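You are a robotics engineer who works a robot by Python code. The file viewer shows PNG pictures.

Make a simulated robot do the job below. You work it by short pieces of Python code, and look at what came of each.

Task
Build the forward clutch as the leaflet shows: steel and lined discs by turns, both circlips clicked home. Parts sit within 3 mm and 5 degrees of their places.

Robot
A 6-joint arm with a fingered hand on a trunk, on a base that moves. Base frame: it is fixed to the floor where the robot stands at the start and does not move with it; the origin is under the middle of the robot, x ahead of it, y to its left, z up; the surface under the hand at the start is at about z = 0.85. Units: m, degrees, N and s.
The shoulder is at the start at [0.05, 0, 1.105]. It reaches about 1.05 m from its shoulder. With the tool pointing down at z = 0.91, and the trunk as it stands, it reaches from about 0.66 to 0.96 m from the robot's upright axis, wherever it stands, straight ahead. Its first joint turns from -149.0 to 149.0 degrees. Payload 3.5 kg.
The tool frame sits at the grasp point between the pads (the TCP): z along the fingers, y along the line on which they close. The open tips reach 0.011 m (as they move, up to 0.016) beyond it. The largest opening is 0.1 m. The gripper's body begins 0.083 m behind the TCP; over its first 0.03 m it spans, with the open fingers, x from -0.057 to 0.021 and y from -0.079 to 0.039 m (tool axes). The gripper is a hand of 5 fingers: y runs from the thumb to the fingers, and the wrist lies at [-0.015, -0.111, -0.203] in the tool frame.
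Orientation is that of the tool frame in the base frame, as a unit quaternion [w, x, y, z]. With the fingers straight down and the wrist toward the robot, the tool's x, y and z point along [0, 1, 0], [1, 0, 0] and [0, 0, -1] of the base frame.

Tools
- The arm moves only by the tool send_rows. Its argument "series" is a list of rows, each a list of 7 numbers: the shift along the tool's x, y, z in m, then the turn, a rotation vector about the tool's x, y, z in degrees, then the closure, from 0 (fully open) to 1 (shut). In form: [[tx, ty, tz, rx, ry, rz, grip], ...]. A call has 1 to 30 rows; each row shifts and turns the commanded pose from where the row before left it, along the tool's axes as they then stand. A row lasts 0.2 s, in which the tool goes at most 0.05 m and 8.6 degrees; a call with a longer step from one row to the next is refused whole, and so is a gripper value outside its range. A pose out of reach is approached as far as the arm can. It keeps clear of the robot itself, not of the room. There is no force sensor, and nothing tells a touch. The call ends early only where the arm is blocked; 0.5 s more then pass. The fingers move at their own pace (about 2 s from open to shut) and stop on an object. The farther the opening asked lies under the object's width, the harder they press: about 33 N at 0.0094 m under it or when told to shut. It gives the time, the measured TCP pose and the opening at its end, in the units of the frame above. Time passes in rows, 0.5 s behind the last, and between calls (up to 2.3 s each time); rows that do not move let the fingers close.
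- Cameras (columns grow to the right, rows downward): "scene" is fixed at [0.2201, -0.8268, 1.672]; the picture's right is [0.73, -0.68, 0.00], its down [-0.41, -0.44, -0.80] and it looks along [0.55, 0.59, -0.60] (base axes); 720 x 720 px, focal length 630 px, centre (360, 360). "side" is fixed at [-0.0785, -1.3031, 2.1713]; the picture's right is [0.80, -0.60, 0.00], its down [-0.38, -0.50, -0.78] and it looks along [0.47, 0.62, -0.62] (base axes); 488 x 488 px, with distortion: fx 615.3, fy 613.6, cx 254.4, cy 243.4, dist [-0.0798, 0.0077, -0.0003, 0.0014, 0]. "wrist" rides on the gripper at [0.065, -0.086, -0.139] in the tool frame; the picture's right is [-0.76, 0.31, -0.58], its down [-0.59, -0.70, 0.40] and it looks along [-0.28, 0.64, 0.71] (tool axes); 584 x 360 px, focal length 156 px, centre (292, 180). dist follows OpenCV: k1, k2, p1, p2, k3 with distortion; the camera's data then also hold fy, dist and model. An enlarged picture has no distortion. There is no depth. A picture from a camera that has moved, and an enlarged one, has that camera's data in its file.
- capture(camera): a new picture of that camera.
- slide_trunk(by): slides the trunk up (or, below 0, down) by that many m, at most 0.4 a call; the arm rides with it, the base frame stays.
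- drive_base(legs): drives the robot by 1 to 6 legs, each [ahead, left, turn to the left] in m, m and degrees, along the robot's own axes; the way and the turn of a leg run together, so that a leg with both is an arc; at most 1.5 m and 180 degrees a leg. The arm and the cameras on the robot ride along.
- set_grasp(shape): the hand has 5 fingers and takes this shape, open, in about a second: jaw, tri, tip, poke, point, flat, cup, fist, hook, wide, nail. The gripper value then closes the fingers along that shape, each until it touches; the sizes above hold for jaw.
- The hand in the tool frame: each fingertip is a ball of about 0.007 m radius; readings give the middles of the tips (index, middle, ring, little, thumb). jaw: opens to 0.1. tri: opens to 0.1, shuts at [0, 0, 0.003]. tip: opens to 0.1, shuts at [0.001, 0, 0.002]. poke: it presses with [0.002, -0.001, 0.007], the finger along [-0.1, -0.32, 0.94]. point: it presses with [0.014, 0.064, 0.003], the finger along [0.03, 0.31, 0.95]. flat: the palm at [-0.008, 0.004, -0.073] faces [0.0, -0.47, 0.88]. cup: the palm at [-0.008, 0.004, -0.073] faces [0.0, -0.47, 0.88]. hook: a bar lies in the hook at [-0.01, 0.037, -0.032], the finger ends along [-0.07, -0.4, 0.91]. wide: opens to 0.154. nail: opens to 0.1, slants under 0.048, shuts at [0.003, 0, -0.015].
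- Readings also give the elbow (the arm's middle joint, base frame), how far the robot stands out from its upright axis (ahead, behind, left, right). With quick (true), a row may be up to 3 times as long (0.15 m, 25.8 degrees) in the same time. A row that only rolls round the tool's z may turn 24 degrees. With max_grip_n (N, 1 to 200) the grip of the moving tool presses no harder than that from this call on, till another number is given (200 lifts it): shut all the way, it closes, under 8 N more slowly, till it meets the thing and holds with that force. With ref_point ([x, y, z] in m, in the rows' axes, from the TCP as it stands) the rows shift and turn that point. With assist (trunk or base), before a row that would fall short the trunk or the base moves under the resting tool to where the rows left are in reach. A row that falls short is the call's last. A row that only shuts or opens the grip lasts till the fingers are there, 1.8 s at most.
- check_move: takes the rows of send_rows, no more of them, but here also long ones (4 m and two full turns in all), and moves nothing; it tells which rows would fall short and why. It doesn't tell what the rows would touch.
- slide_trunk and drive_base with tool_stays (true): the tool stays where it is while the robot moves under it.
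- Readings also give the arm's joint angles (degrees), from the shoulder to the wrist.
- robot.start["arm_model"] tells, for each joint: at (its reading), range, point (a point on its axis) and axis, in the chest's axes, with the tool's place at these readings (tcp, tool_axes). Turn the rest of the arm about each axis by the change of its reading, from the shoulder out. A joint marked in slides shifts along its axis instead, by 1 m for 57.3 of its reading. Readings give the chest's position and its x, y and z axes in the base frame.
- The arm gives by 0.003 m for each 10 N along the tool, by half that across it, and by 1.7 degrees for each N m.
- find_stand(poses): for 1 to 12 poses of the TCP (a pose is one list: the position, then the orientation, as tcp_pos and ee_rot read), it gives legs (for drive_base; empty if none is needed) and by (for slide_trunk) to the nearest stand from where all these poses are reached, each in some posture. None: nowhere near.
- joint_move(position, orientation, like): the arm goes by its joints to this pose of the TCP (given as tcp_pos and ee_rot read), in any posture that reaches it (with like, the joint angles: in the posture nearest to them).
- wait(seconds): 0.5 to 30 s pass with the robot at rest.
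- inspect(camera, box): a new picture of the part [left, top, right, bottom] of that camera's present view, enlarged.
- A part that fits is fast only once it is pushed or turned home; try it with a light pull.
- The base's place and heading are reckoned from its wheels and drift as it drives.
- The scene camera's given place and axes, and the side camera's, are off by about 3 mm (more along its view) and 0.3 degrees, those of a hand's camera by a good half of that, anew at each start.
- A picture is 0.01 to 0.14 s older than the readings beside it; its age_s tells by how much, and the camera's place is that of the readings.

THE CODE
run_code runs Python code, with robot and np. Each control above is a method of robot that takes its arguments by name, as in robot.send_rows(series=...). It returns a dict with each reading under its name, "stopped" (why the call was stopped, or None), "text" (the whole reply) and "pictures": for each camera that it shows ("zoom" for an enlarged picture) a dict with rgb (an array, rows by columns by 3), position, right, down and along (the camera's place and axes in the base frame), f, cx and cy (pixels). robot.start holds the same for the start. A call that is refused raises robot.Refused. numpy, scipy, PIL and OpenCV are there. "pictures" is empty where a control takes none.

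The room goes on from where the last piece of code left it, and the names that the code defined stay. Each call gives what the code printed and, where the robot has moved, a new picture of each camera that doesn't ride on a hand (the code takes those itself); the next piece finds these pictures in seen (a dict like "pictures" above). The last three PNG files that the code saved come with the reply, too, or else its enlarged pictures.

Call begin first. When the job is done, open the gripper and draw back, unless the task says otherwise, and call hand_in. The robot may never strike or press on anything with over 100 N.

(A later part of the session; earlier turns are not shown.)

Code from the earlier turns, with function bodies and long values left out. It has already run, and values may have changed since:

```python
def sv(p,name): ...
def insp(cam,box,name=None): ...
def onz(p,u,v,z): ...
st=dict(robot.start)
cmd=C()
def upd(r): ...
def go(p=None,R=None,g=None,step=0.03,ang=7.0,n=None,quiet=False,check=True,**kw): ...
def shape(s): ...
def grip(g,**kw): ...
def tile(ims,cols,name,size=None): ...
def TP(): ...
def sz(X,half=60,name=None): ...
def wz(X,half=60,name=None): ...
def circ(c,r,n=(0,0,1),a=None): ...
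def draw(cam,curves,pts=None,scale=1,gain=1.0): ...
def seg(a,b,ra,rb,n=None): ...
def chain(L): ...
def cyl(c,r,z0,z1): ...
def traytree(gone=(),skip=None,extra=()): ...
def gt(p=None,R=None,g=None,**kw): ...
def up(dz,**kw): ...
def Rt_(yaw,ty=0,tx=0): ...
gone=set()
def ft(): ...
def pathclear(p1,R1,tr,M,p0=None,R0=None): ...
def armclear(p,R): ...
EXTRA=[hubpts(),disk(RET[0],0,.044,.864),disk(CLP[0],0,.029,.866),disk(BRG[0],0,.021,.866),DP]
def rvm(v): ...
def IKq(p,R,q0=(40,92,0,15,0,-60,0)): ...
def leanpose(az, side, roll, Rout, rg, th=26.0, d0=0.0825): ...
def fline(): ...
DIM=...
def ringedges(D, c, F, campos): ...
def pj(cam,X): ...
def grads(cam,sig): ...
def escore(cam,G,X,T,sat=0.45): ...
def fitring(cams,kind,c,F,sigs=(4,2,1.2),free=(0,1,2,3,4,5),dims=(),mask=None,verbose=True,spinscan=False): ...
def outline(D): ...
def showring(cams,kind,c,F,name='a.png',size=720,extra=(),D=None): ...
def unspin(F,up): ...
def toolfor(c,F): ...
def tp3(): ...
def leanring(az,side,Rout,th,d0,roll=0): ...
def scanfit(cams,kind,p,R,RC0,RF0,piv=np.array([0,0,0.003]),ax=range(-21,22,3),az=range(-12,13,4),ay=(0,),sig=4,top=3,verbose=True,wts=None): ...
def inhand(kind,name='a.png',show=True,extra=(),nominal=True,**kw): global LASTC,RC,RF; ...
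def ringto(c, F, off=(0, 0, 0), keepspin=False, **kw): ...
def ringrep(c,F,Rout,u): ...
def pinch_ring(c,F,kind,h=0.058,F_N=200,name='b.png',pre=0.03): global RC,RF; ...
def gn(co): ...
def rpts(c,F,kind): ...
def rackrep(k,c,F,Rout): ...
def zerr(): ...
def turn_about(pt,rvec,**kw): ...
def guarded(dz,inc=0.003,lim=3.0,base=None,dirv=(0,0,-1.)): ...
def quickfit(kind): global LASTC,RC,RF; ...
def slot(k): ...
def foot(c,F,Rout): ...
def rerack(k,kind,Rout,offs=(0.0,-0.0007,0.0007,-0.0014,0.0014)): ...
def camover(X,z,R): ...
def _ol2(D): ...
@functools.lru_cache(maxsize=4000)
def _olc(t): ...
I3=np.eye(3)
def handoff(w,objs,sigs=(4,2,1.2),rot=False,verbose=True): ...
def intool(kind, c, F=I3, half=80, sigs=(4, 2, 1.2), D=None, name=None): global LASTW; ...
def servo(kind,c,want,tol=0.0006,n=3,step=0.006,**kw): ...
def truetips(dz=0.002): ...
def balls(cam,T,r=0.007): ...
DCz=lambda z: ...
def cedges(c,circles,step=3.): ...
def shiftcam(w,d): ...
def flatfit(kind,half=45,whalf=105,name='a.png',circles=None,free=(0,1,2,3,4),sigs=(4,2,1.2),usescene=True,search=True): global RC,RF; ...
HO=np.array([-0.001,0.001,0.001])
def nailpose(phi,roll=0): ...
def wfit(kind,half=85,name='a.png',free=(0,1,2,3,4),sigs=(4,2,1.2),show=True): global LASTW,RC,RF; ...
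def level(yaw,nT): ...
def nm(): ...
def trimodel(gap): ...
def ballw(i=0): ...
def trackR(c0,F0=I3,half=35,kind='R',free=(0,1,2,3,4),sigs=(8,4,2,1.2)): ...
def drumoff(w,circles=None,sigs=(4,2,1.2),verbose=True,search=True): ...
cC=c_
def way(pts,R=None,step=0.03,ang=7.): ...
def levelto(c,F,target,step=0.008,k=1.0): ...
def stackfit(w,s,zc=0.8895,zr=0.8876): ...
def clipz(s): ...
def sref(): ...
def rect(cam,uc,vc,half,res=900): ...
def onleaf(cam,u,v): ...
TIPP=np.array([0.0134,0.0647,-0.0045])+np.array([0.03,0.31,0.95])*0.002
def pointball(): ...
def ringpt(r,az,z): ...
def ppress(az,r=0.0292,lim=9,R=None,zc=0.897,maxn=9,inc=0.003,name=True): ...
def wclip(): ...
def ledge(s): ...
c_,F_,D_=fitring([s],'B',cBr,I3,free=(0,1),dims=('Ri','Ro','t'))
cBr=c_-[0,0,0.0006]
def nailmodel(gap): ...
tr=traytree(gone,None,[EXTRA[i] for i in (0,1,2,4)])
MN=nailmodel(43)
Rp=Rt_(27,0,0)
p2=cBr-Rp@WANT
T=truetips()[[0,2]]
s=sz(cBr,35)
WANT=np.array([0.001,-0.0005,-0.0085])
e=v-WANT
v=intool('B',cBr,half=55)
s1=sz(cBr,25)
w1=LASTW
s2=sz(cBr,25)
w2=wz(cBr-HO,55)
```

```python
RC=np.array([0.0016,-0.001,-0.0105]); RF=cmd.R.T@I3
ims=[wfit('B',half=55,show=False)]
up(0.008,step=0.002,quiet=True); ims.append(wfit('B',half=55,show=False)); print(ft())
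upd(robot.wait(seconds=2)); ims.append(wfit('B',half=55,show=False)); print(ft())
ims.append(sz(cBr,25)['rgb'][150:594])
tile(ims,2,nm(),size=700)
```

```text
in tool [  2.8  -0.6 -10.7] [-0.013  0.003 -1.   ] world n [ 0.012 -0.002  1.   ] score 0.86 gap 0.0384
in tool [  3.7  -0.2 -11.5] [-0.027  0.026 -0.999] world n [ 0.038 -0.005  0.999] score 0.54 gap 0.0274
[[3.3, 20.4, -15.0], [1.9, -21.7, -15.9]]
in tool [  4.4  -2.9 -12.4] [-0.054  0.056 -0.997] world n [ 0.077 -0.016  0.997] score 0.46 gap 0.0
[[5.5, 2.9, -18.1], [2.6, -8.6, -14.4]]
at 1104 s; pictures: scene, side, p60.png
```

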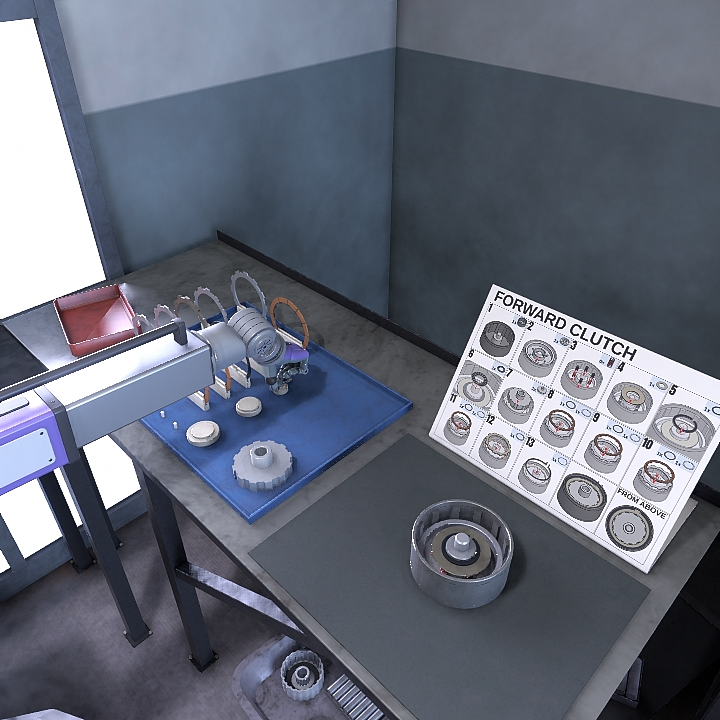

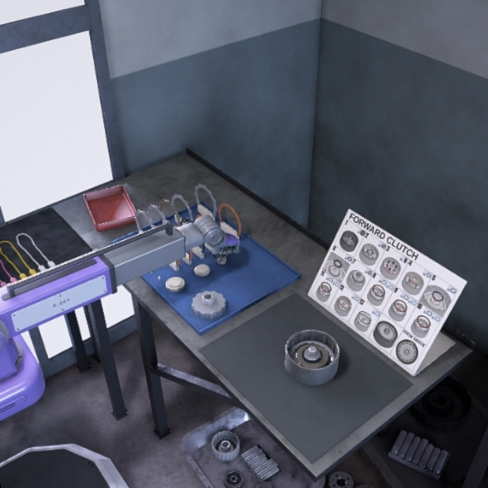

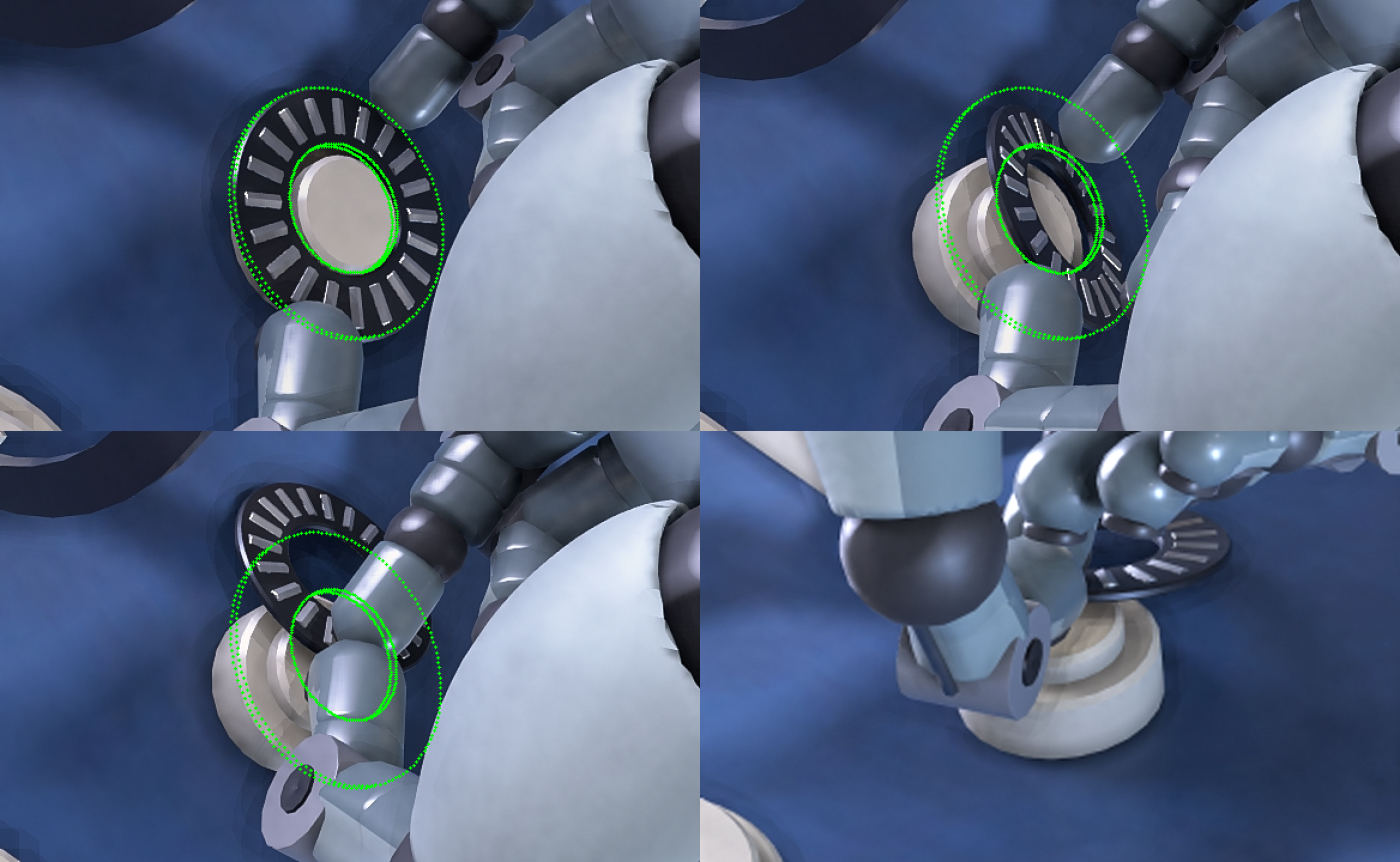

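```python
p,R=TP(); w=shiftcam(wz(cBr-HO,55),HO); s=sz(cBr+[0.01,0.005,0],25)
sd=insp('side',[205,240,245,280])
out=[]
for dy in (0.016,0.022):
  for tz in (-0.006,0.0):
    for t in (0,15,30):
        c0=p+HO+R@np.array([0.002,dy,tz]); F0=R@rvm([t,0,0])@np.diag([1,-1,-1.])
        c_,F_,_=fitring([s,w],'B',c0,F0,sigs=(6,3,1.2),free=(0,1,2,3,4),verbose=False)
        out.append((sum(escore(k,grads(k,1.2),*ringedges(DIM['B'],c_,F_,np.array(k['position']))) for k in (s,w)),c_,F_))
sc,c_,F_=max(out,key=lambda o:o[0]); print(sc,c_,F_[:,2],(R.T@(c_-p-HO)*1000).round(1),R.T@F_[:,2])
showring([s,w],'B',c_,F_,name=nm(),size=800); sv(sd,nm())
```

```text
1.1916890493039358 [0.7909 0.0226 0.8607] [0.247  0.2053 0.947 ] [ 8.  21.1  0.9] [ 0.0685  0.3067 -0.9493]
at 1104 s; pictures: p61.png, p62.png
```

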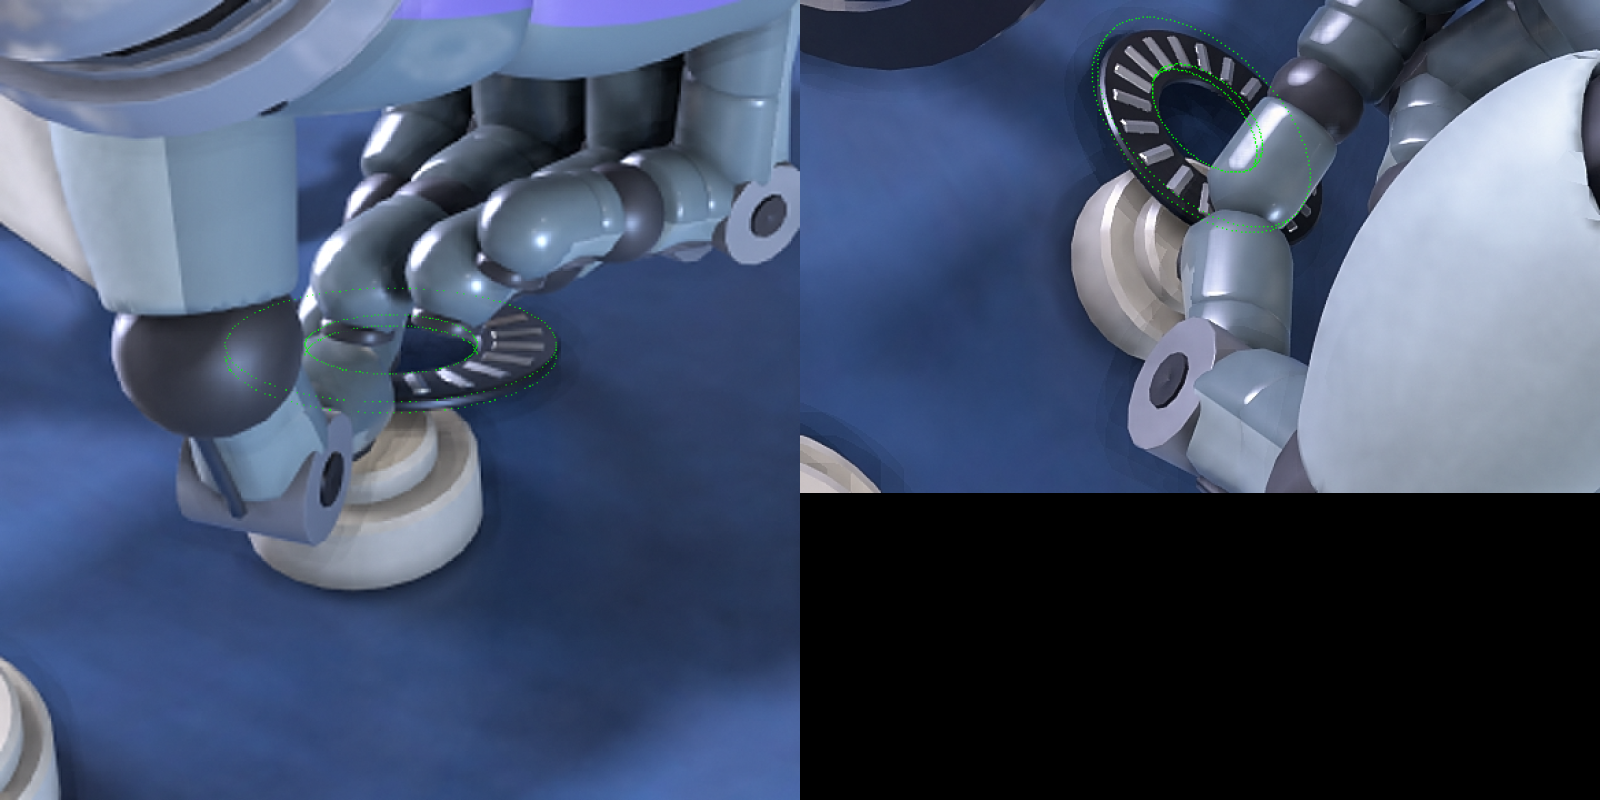

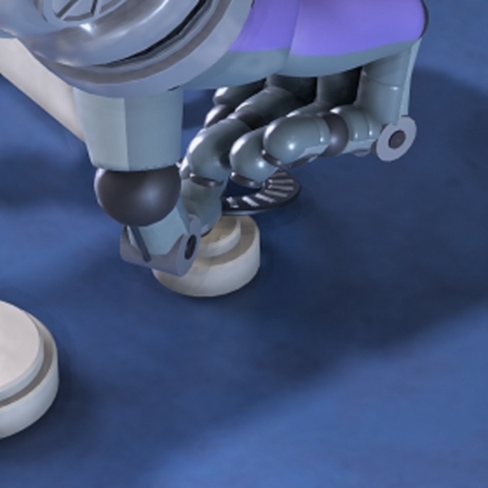

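```python
up(0.008,step=0.003,quiet=True); w1=wz(cBr-HO,55)
up(0.025,step=0.01,quiet=True); grip(0.5,max_grip_n=15)
w=shiftcam(wz(c_-HO,60),HO)
go(cmd.p+[0,-0.06,0.05],step=0.03,quiet=True); s=sz(cBr+[0.01,0.008,0],20)
out=[]
for d in ((0,0,0),(0.002,-0.002,-0.001),(0.003,0,-0.002)):
    for t in (0,8):
        c2,F2,_=fitring([s,w],'B',c_+d,rvm([-t*0.64,t*0.77,0])@F_,sigs=(6,3,1.2),free=(0,1,2,3,4),verbose=False)
        out.append((sum(escore(k,grads(k,1.2),*ringedges(DIM['B'],c2,F2,np.array(k['position']))) for k in (s,w)),c2,F2))
sc,c_,F_=max(out,key=lambda o:o[0]); print(sc,c_,F_[:,2])
showring([s,w],'B',c_,F_,name=nm(),size=800)
```

```text
1.4064026794486737 [0.7894 0.0211 0.8607] [0.3056 0.3545 0.8837]
at 1108 s; pictures: scene, side, p63.png
```

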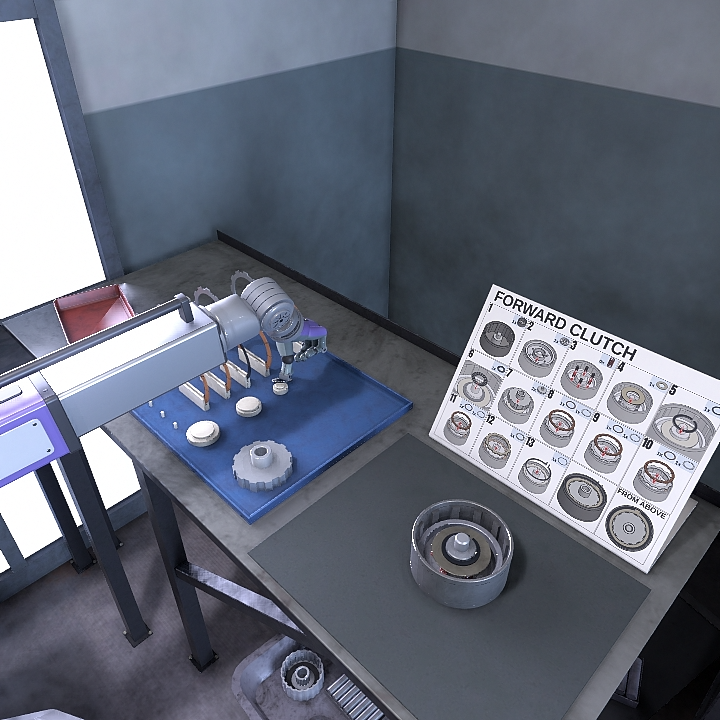

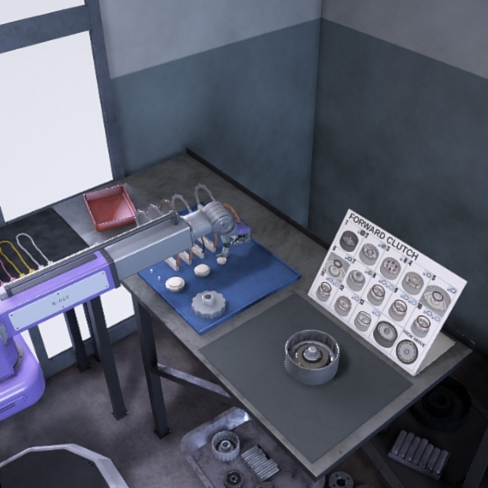

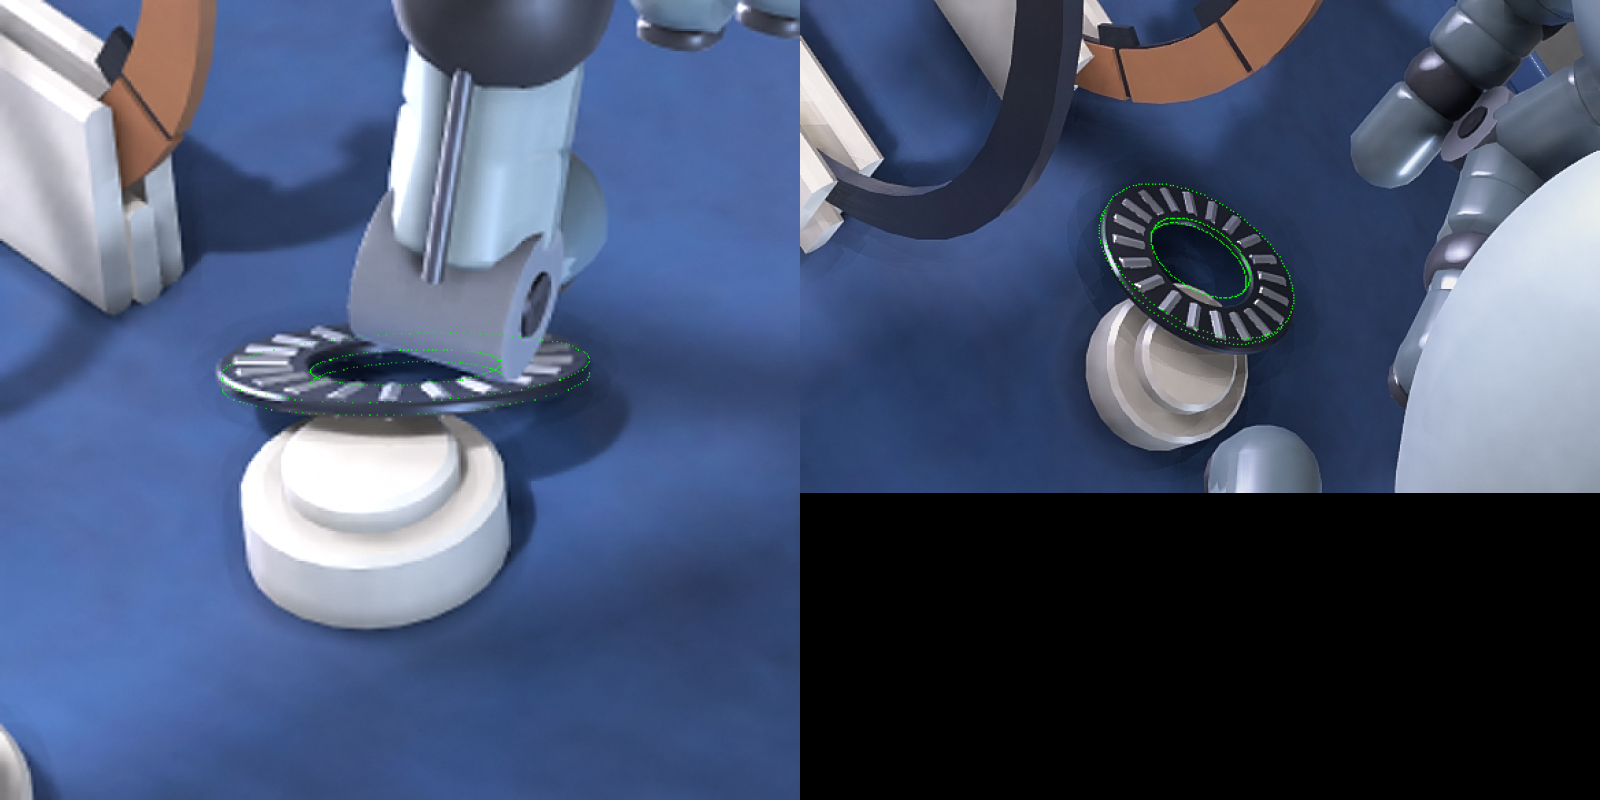

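```python
cB2,FB2=c_,F_; DIM['B']['t']=0.002
shape('point')
def pointmodel():
    th=chain([(0,-25,-87,13),(15,-15,-58,12),(20,10,-35,9),(18,31,-24,8)])
    ix=chain([(10,33,-81,8.5),(12,54,-40,9),(13,60,-18,7),(13.4,65.3,-2.6,7)])
    o=[chain([(-10,36,-79,9),(-11.5,30,-29.5,9),(-9,0,-34,7),(-9,-20,-42,7)]),chain([(-30.5,30.5,-79,9),(-30,24,-35,8.5),(-25,-3,-39,7),(-24,-21,-46,7)]),chain([(-49,21,-79.5,8),(-46,17,-44,8),(-37,-2,-48,6.5),(-35,-18,-47,6.5)])]
    palm=[seg((10,30,-83),(0,-48,-113),12,17),seg((-49,19,-82),(-38,-35,-108),10,14),seg((-10,30,-83),(-12,-48,-113),12,22),seg((-30,26,-83),(-22,-48,-113),12,22)]
    wr=[seg((-15,-68,-144),(-15,-111,-203),36,55),seg((65,-86,-139),(30,-86,-155),18,10)]
    return np.vstack([th,ix]+o+palm+wr)/1000
MPT=pointmodel(); Rq=Rt_(20,0,10)
A=cB2+FB2[:,2]*0.002+np.array([0.001,0.001,0])
pa=A-Rq@TIPP; print(pathclear(pa+[0,0,0.05],Rq,tr,MPT),pathclear(pa,Rq,tr,MPT,pa+[0,0,0.05],Rq),IKq(pa,Rq))
way([(pa+[0,0,0.06]-HO,Rq),pa+[0,0,0.02]-HO],step=0.02)
v=intool('B',cB2,F=FB2,half=55); b=pointball(); print(b-A)
s=sz(cB2,25)
tile([draw(s,[balls(s,[b])]),draw(LASTW,[ringedges(DIM['B'],cB2,FB2,np.array(LASTW['position']))[0],balls(LASTW,[b])],scale=1.4)],2,nm())
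```

```text
13.86540211761084 2.9463653493994046 [ -2.6  88.8   0.   11.1   8.7 -63.1 -19.7]
in tool [12.3 67.5 21.7] HO [-1.6  1.   2.8]
[-0.0025 -0.0002  0.0215]
at 1111 s; pictures: scene, side, p64.png
```

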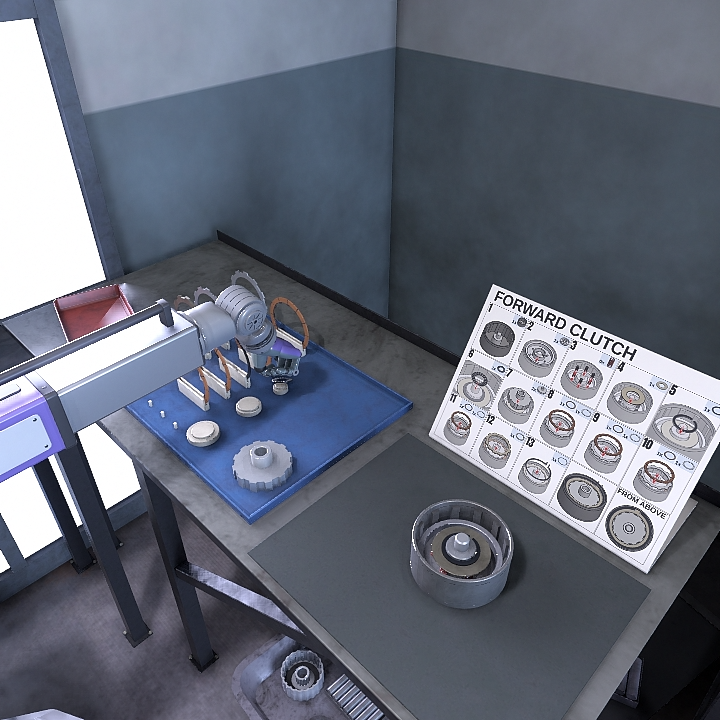

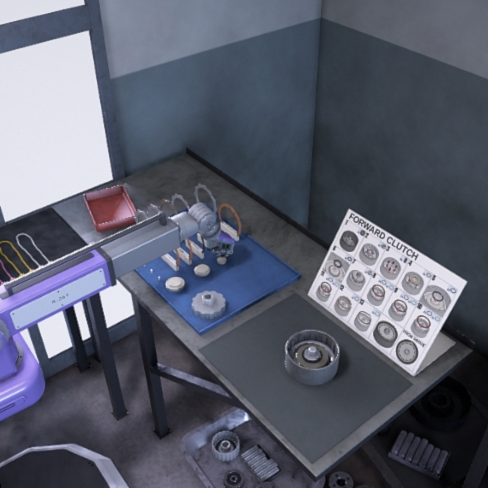

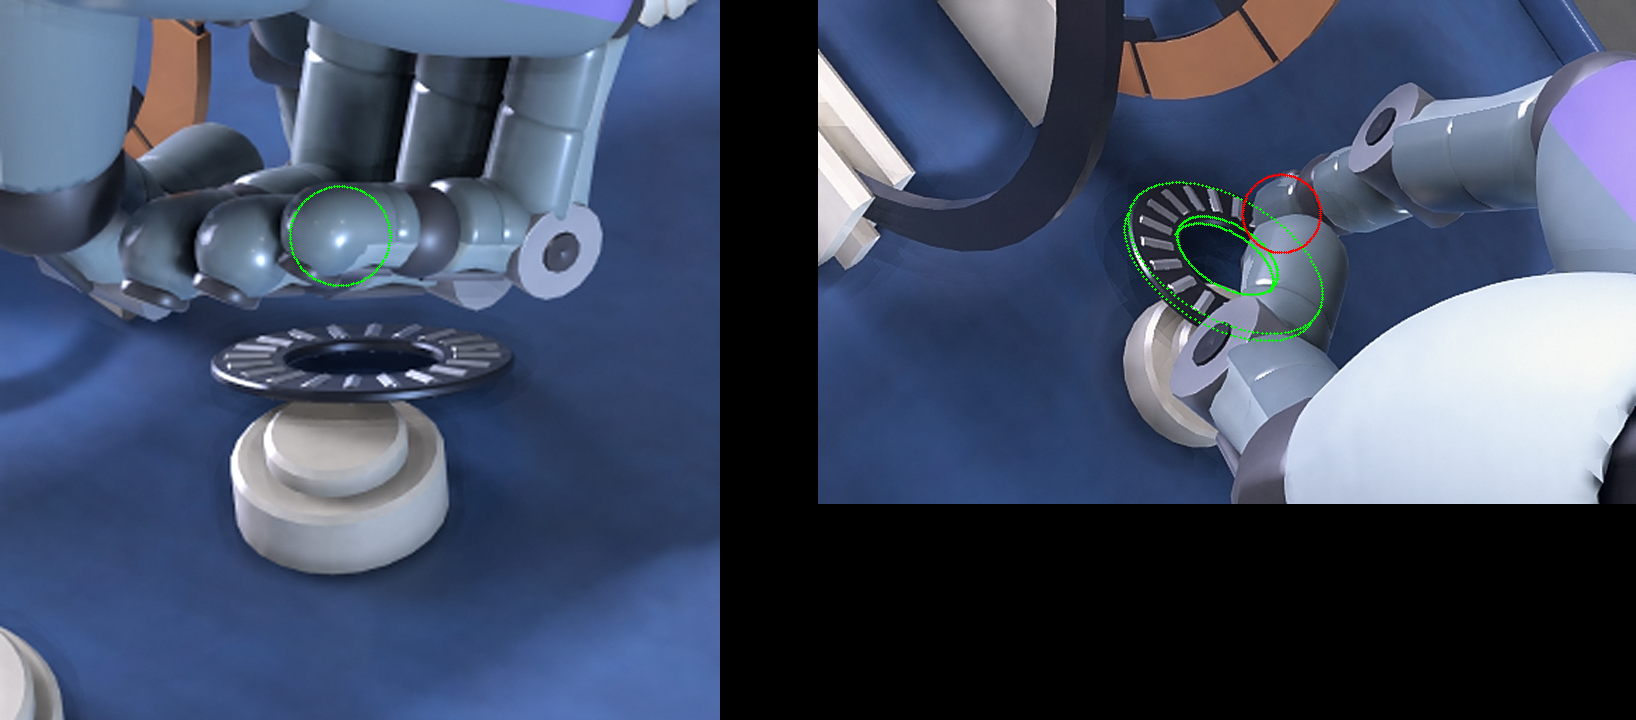

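```python
A=np.array([0.7925,0.0235,0.861]); b=pointball()
go(cmd.p+A-b+[0,0,0.004],step=0.006,quiet=True); e0=zerr()
guarded(0.0075,inc=0.0015,lim=1.3); print(pointball(),zerr())
ims=[sz(cB2,30)]
go(cmd.p+[0.026,-0.010,0],step=0.005,quiet=True); ims.append(sz(cB2+[0.02,-0.01,0],30)); print(pointball(),zerr(),st['fingertips'][0])
w=wz(pointball()-HO,55)
tile(ims+[w],3,nm(),size=600)
```

```text
contact after 3.0 mm [np.float64(1.0), np.float64(1.8)]
[0.7934 0.0246 0.8639] 2.8708188233917964
[0.8182 0.0128 0.8632] 1.6708188233918175 [0.0143, 0.0621, -0.0035]
at 1115 s; pictures: scene, side, p65.png
```

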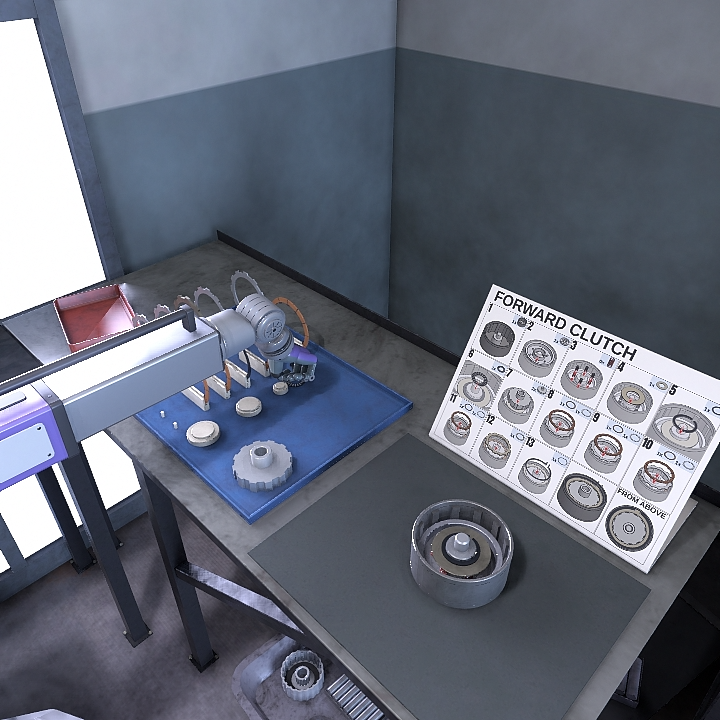

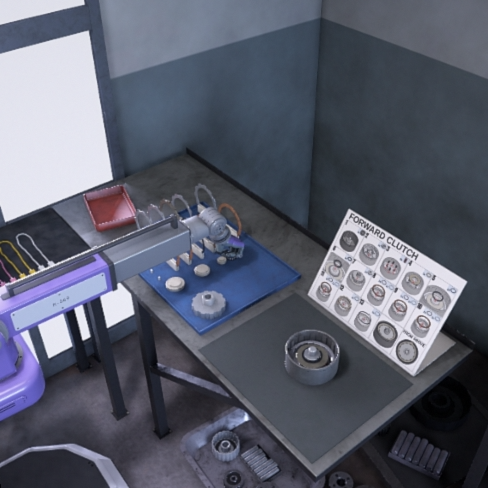

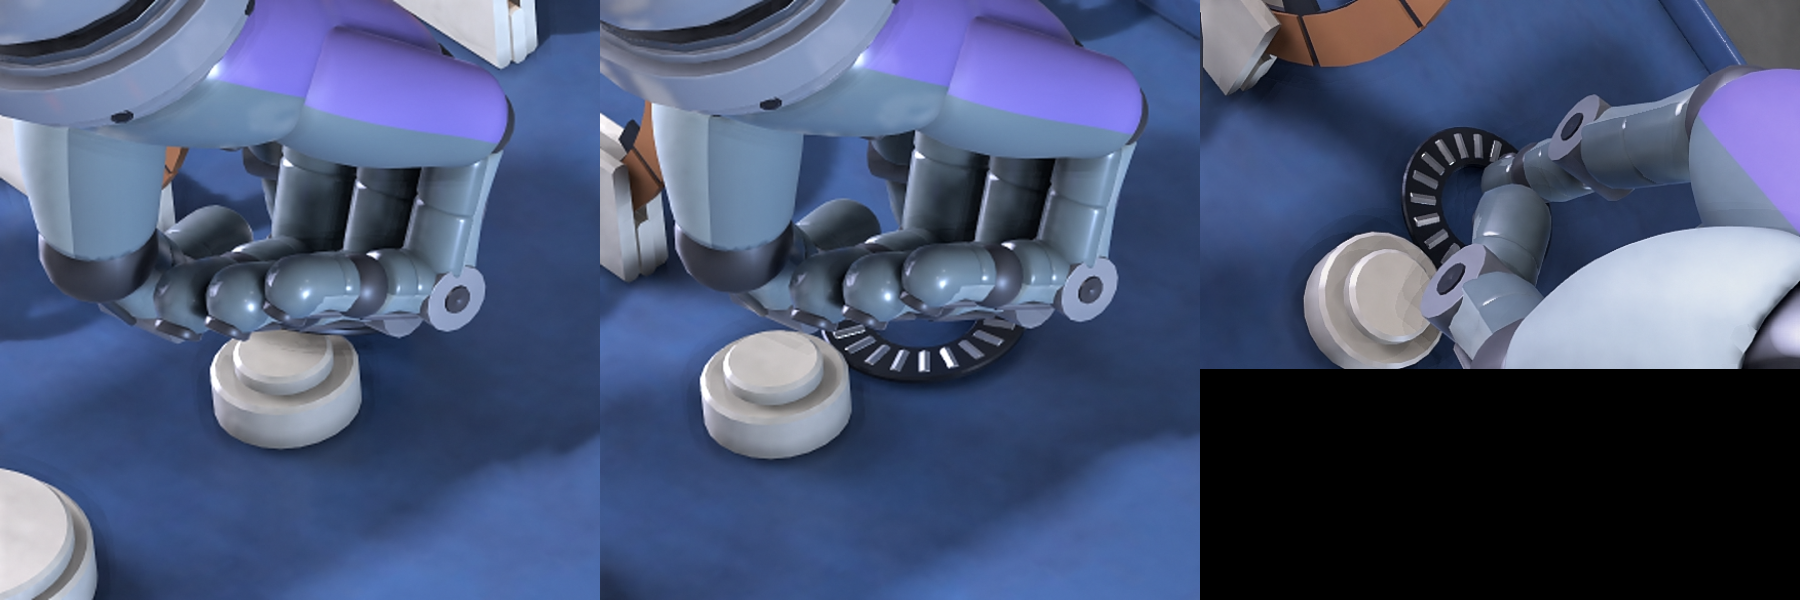

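```python
s=ims[1]; ws=shiftcam(w,HO)
c0=onz(s,(925-600)*1.2,322*1.2,0.8535); c0[2]=0.8535
cB2,_,_=fitring([s,ws],'B',c0,I3,sigs=(8,4,2,1.2),free=(0,1))
b=pointball(); print(b-cB2)
go(cmd.p+np.r_[cB2[:2]-b[:2],0],step=0.004,quiet=True); e0=zerr()
guarded(0.008,inc=0.002,lim=2.2); print(pointball(),zerr(),e0)
w1=wz(pointball()-HO,55)
go(cmd.p+[0.008,-0.02,0],step=0.004,quiet=True); w2=wz(pointball()-HO,55); print(zerr())
tile([w1,w2],2,nm(),size=700)
```

```text
ring c [0.8191 0.013  0.8535] n [0. 0. 1.] score 0.482 {}
[-0.0009 -0.0002  0.0097]
contact after 4.0 mm [np.float64(2.0), np.float64(3.5)]
[0.8198 0.0138 0.8614] 3.8708188233917973 0.3708188233918497
3.5708188233918303
at 1120 s; pictures: scene, side, p66.png
```

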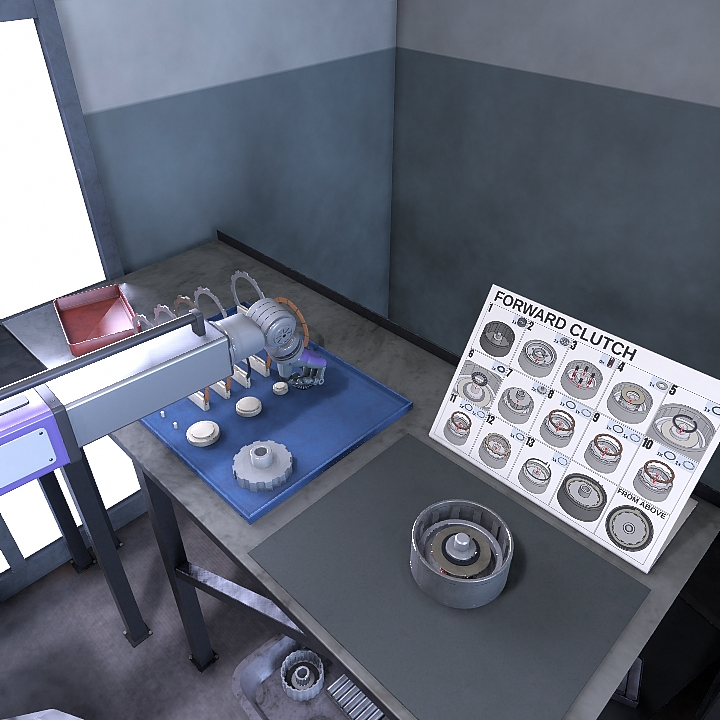

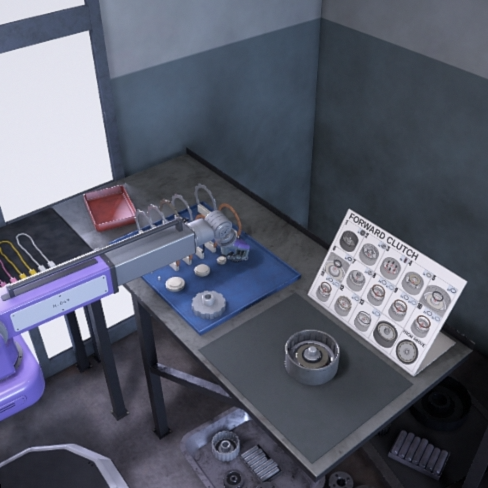

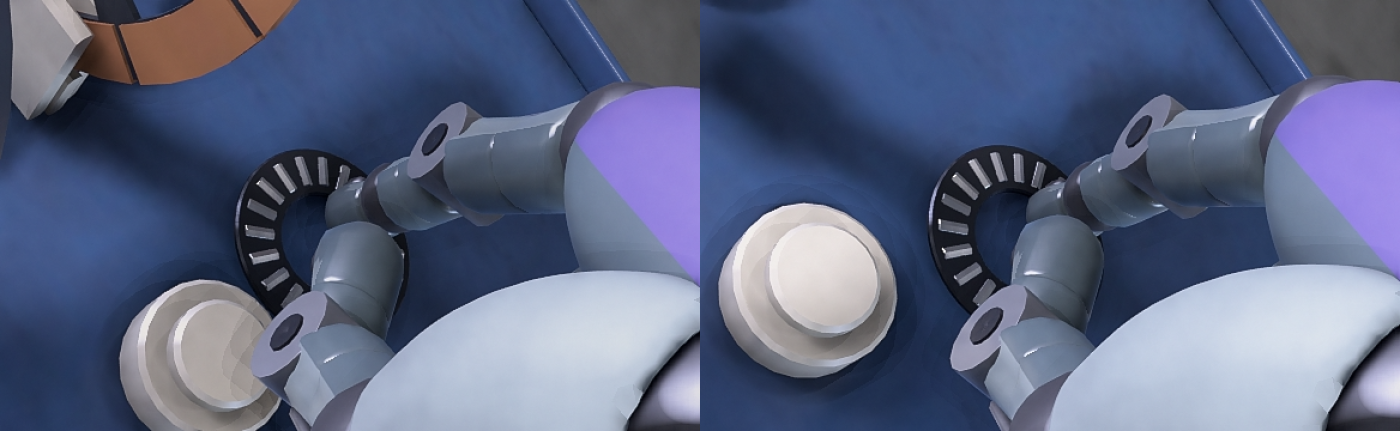

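```python
go(cmd.p+[0.0,-0.02,0.0012],step=0.006,quiet=True)
go(cmd.p+[-0.03,-0.06,0],step=0.008,quiet=True); b=pointball(); print(b,zerr())
up(0.012,step=0.004,quiet=True); up(0.05,step=0.02,quiet=True)
shape('nail'); grip(0.57,max_grip_n=15)
Rp=Rt_(-10,0,0); c0=np.array([b[0]-0.003,b[1]+0.002,0.8535])
gt(c0+[0,0,0.04],Rp,step=0.03,quiet=True)
s=sz(c0,25); w=shiftcam(wz(c0-HO,55),HO)
tile([draw(s,[circ(c0,0.021)]),draw(w,[circ(c0,0.021)],scale=1.4)],2,nm())
```

```text
[ 0.7961 -0.0859  0.8614] 3.0708188233919964
at 1130 s; pictures: scene, side, p67.png
```

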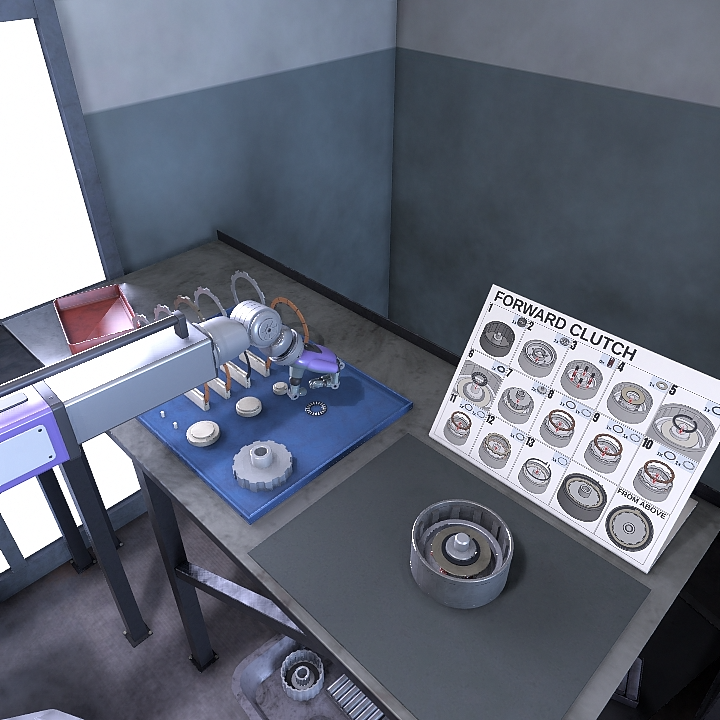

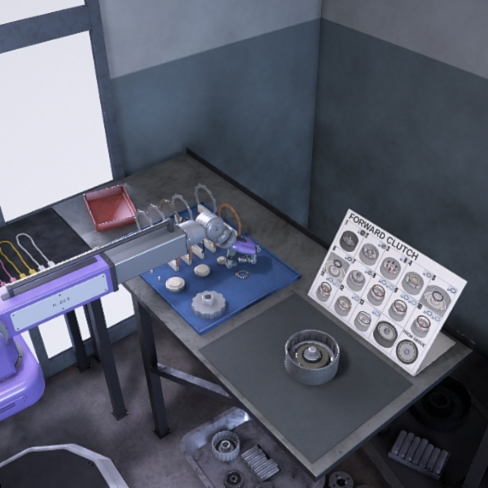

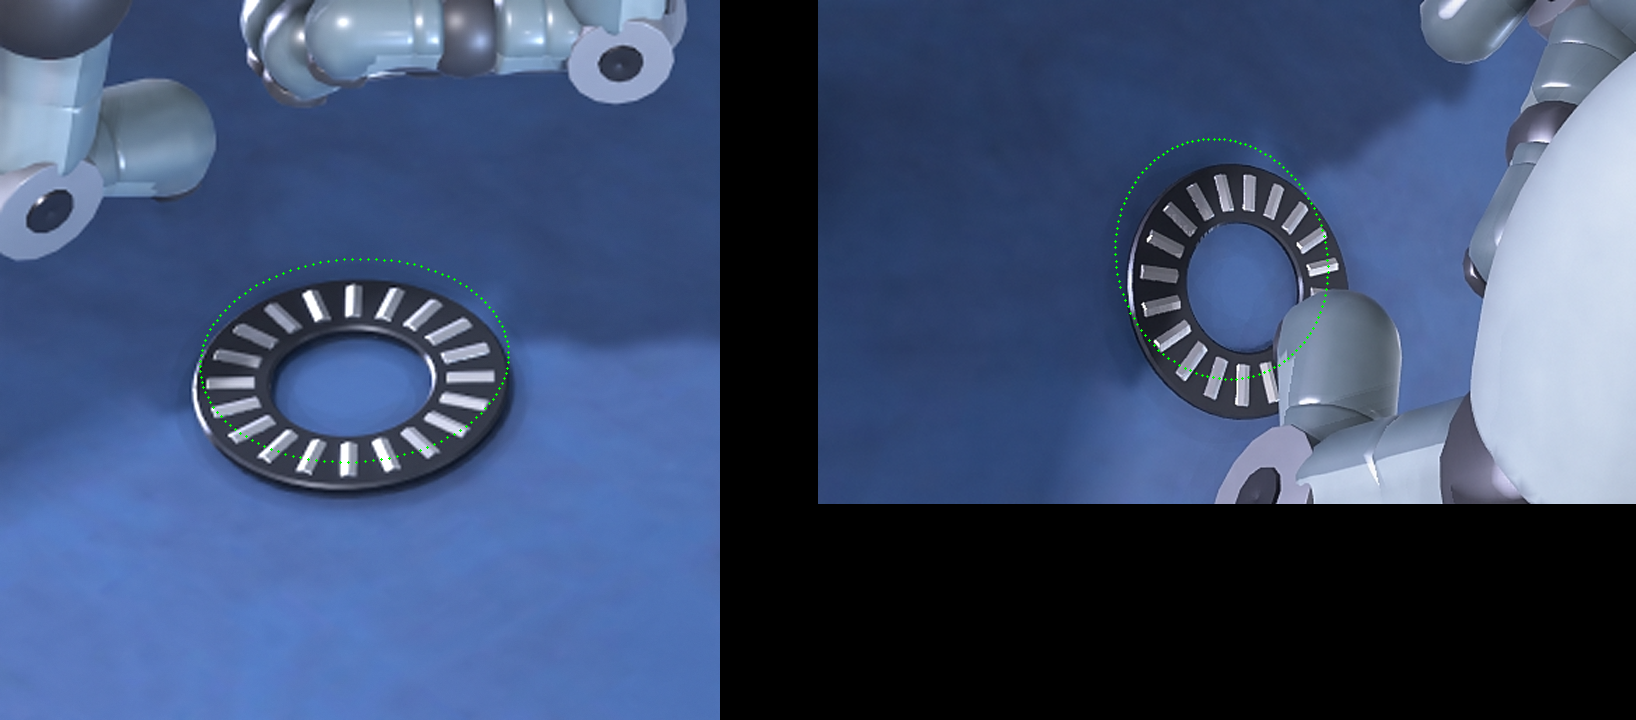

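```python
cB2,_,_=fitring([s],'B',c0+[-0.003,-0.004,0],I3,sigs=(8,4,2,1.2),free=(0,1))
grip(0.53); Rp=Rt_(-10,0,1); go(cmd.p+[-0.003,-0.004,-0.02],Rp,step=0.01,quiet=True)
WANT=np.array([0.0015,-0.0003,-0.006])
v=servo('B',cB2,WANT+[0,0,0.008],half=55,n=3,step=0.008); print(ft())
e0=zerr()
for i in range(8):
    up(-0.002,step=0.002,quiet=True); ex=zerr()-e0
    if ex>2.5 and i>=2: break
print(i,ex); v=intool('B',cB2,half=55); s1=sz(cB2,25); w1=LASTW; print(ft())
grip(1.0,max_grip_n=5); grip(1.0); print(st['finger_gap'],ft(),zerr()-e0)
s2=sz(cB2,25); w2=wz(cB2-HO,55)
tile([s1['rgb'][100:600],s2['rgb'][100:600],w1,w2],2,nm(),size=720)
```

```text
ring c [ 0.7894 -0.0882  0.8535] n [0. 0. 1.] score 0.907 {}
in tool [-0.1 -1.3 18.3] HO [ 0.4  0.2 -1.1]
in tool [1.4 0.2 2.7] HO [ 0.  -0.1 -0.2]
in tool [ 1.6 -0.1  1.6] HO [-0.3 -0.3 -0.6]
[[0.9, 30.2, -14.3], [0.6, -29.6, -13.2]]
4 3.1999999999999806
in tool [ 1.7 -1.1 -6.8] HO [ 0.  -0.1 -0.5]
[[0.7, 30.5, -13.7], [0.6, -29.6, -13.2]]
0.0339 [[1.8, 22.1, -14.0], [1.8, -25.6, -13.8]] 2.0000000000000018
at 1136 s; pictures: scene, side, p68.png
```

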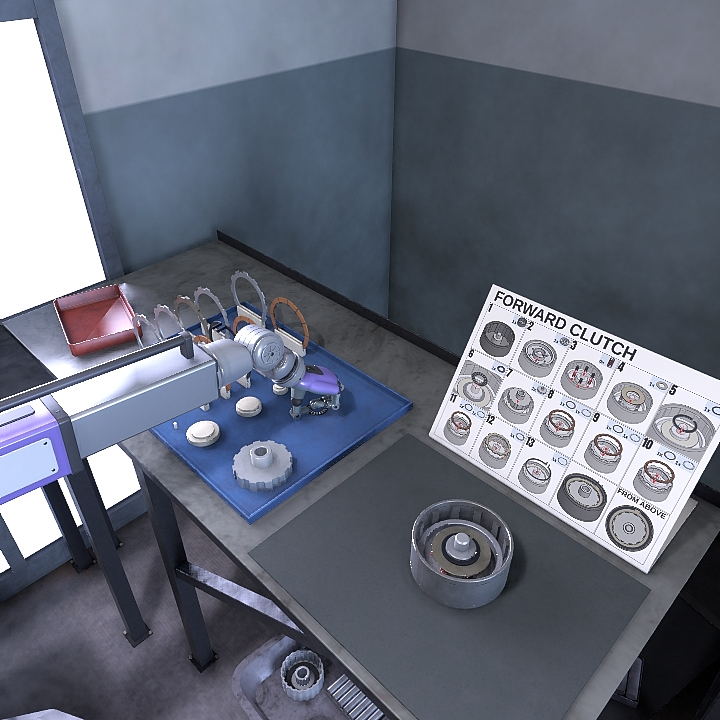

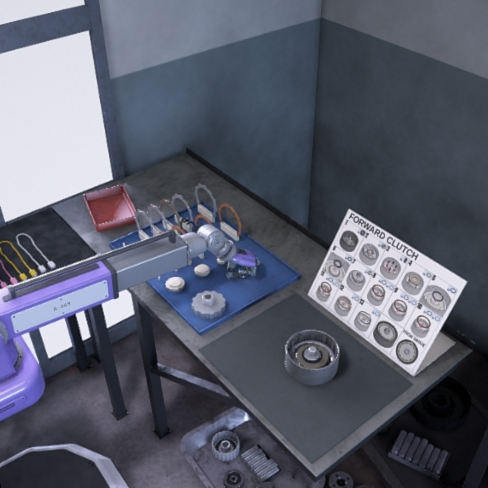

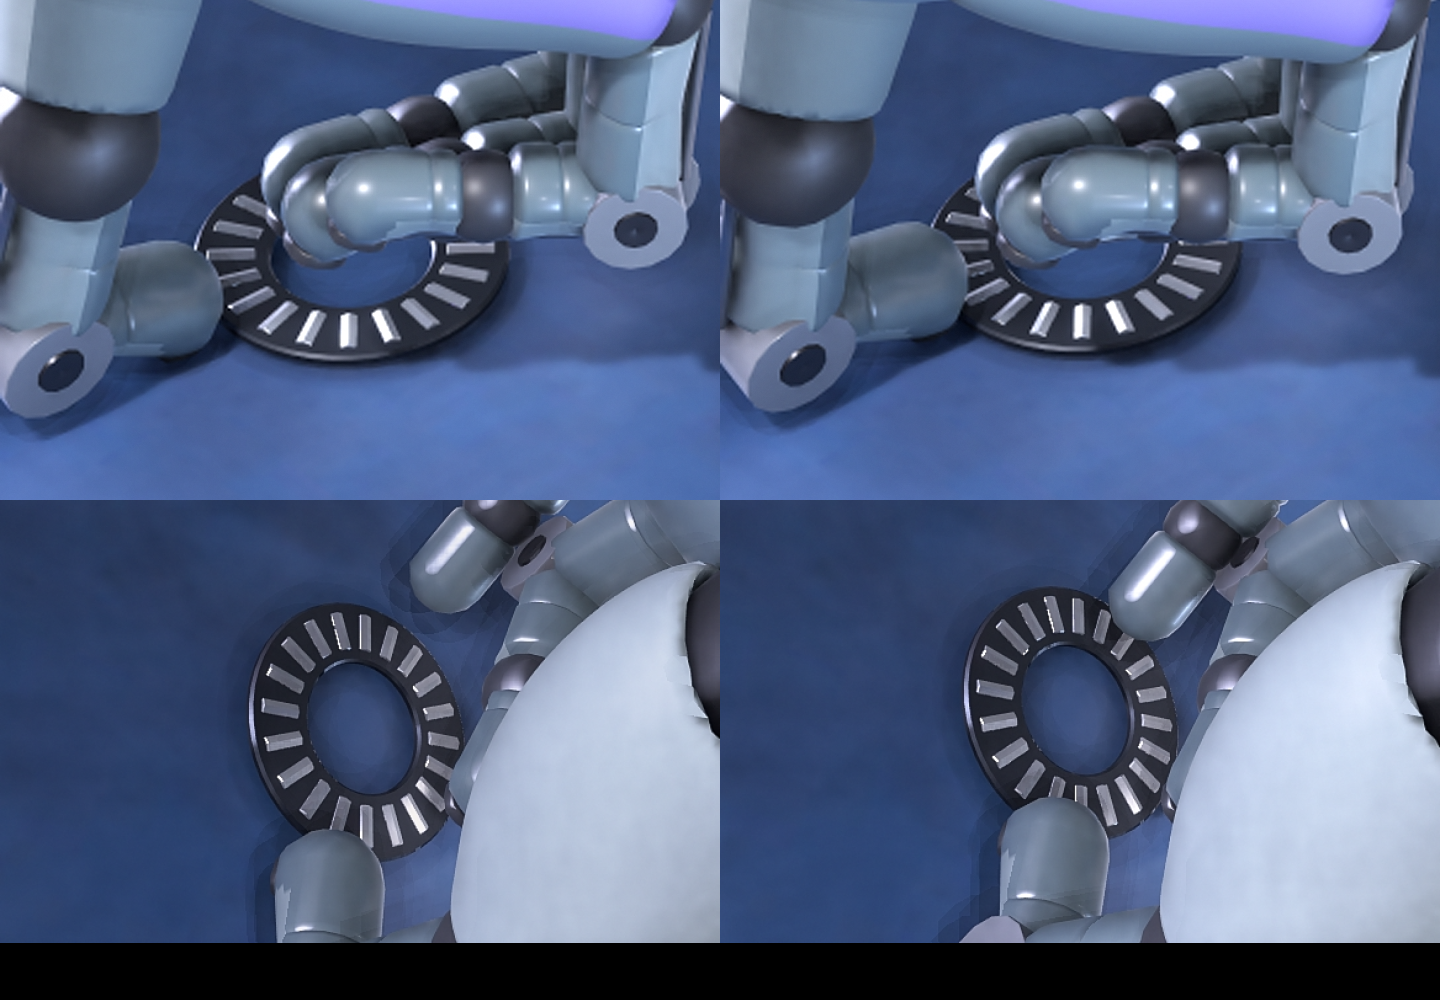

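```python
RC=np.array([0.002,0.0,-0.007]); RF=cmd.R.T@I3
ims=[wfit('B',half=55,show=False)]
up(0.012,step=0.003,quiet=True); ims.append(wfit('B',half=55,show=False)); print(ft())
upd(robot.wait(seconds=3)); ims.append(wfit('B',half=55,show=False)); print(ft())
ims.append(sz(cB2,25)['rgb'][100:544])
tile(ims,2,nm(),size=700)
```

```text
in tool [ 2.   3.1 -4.8] [ 0.121  0.075 -0.99 ] world n [0.113 0.111 0.987] score 0.64 gap 0.0339
in tool [ 2.2  4.1 -6.7] [ 0.138  0.068 -0.988] world n [0.112 0.128 0.985] score 0.57 gap 0.0327
[[2.3, 24.8, -13.7], [1.8, -25.2, -13.2]]
in tool [ 2.3  3.9 -7. ] [ 0.136  0.079 -0.988] world n [0.122 0.124 0.985] score 0.57 gap 0.0327
[[2.3, 24.8, -13.7], [1.8, -25.2, -13.2]]
at 1140 s; pictures: scene, side, p69.png
```

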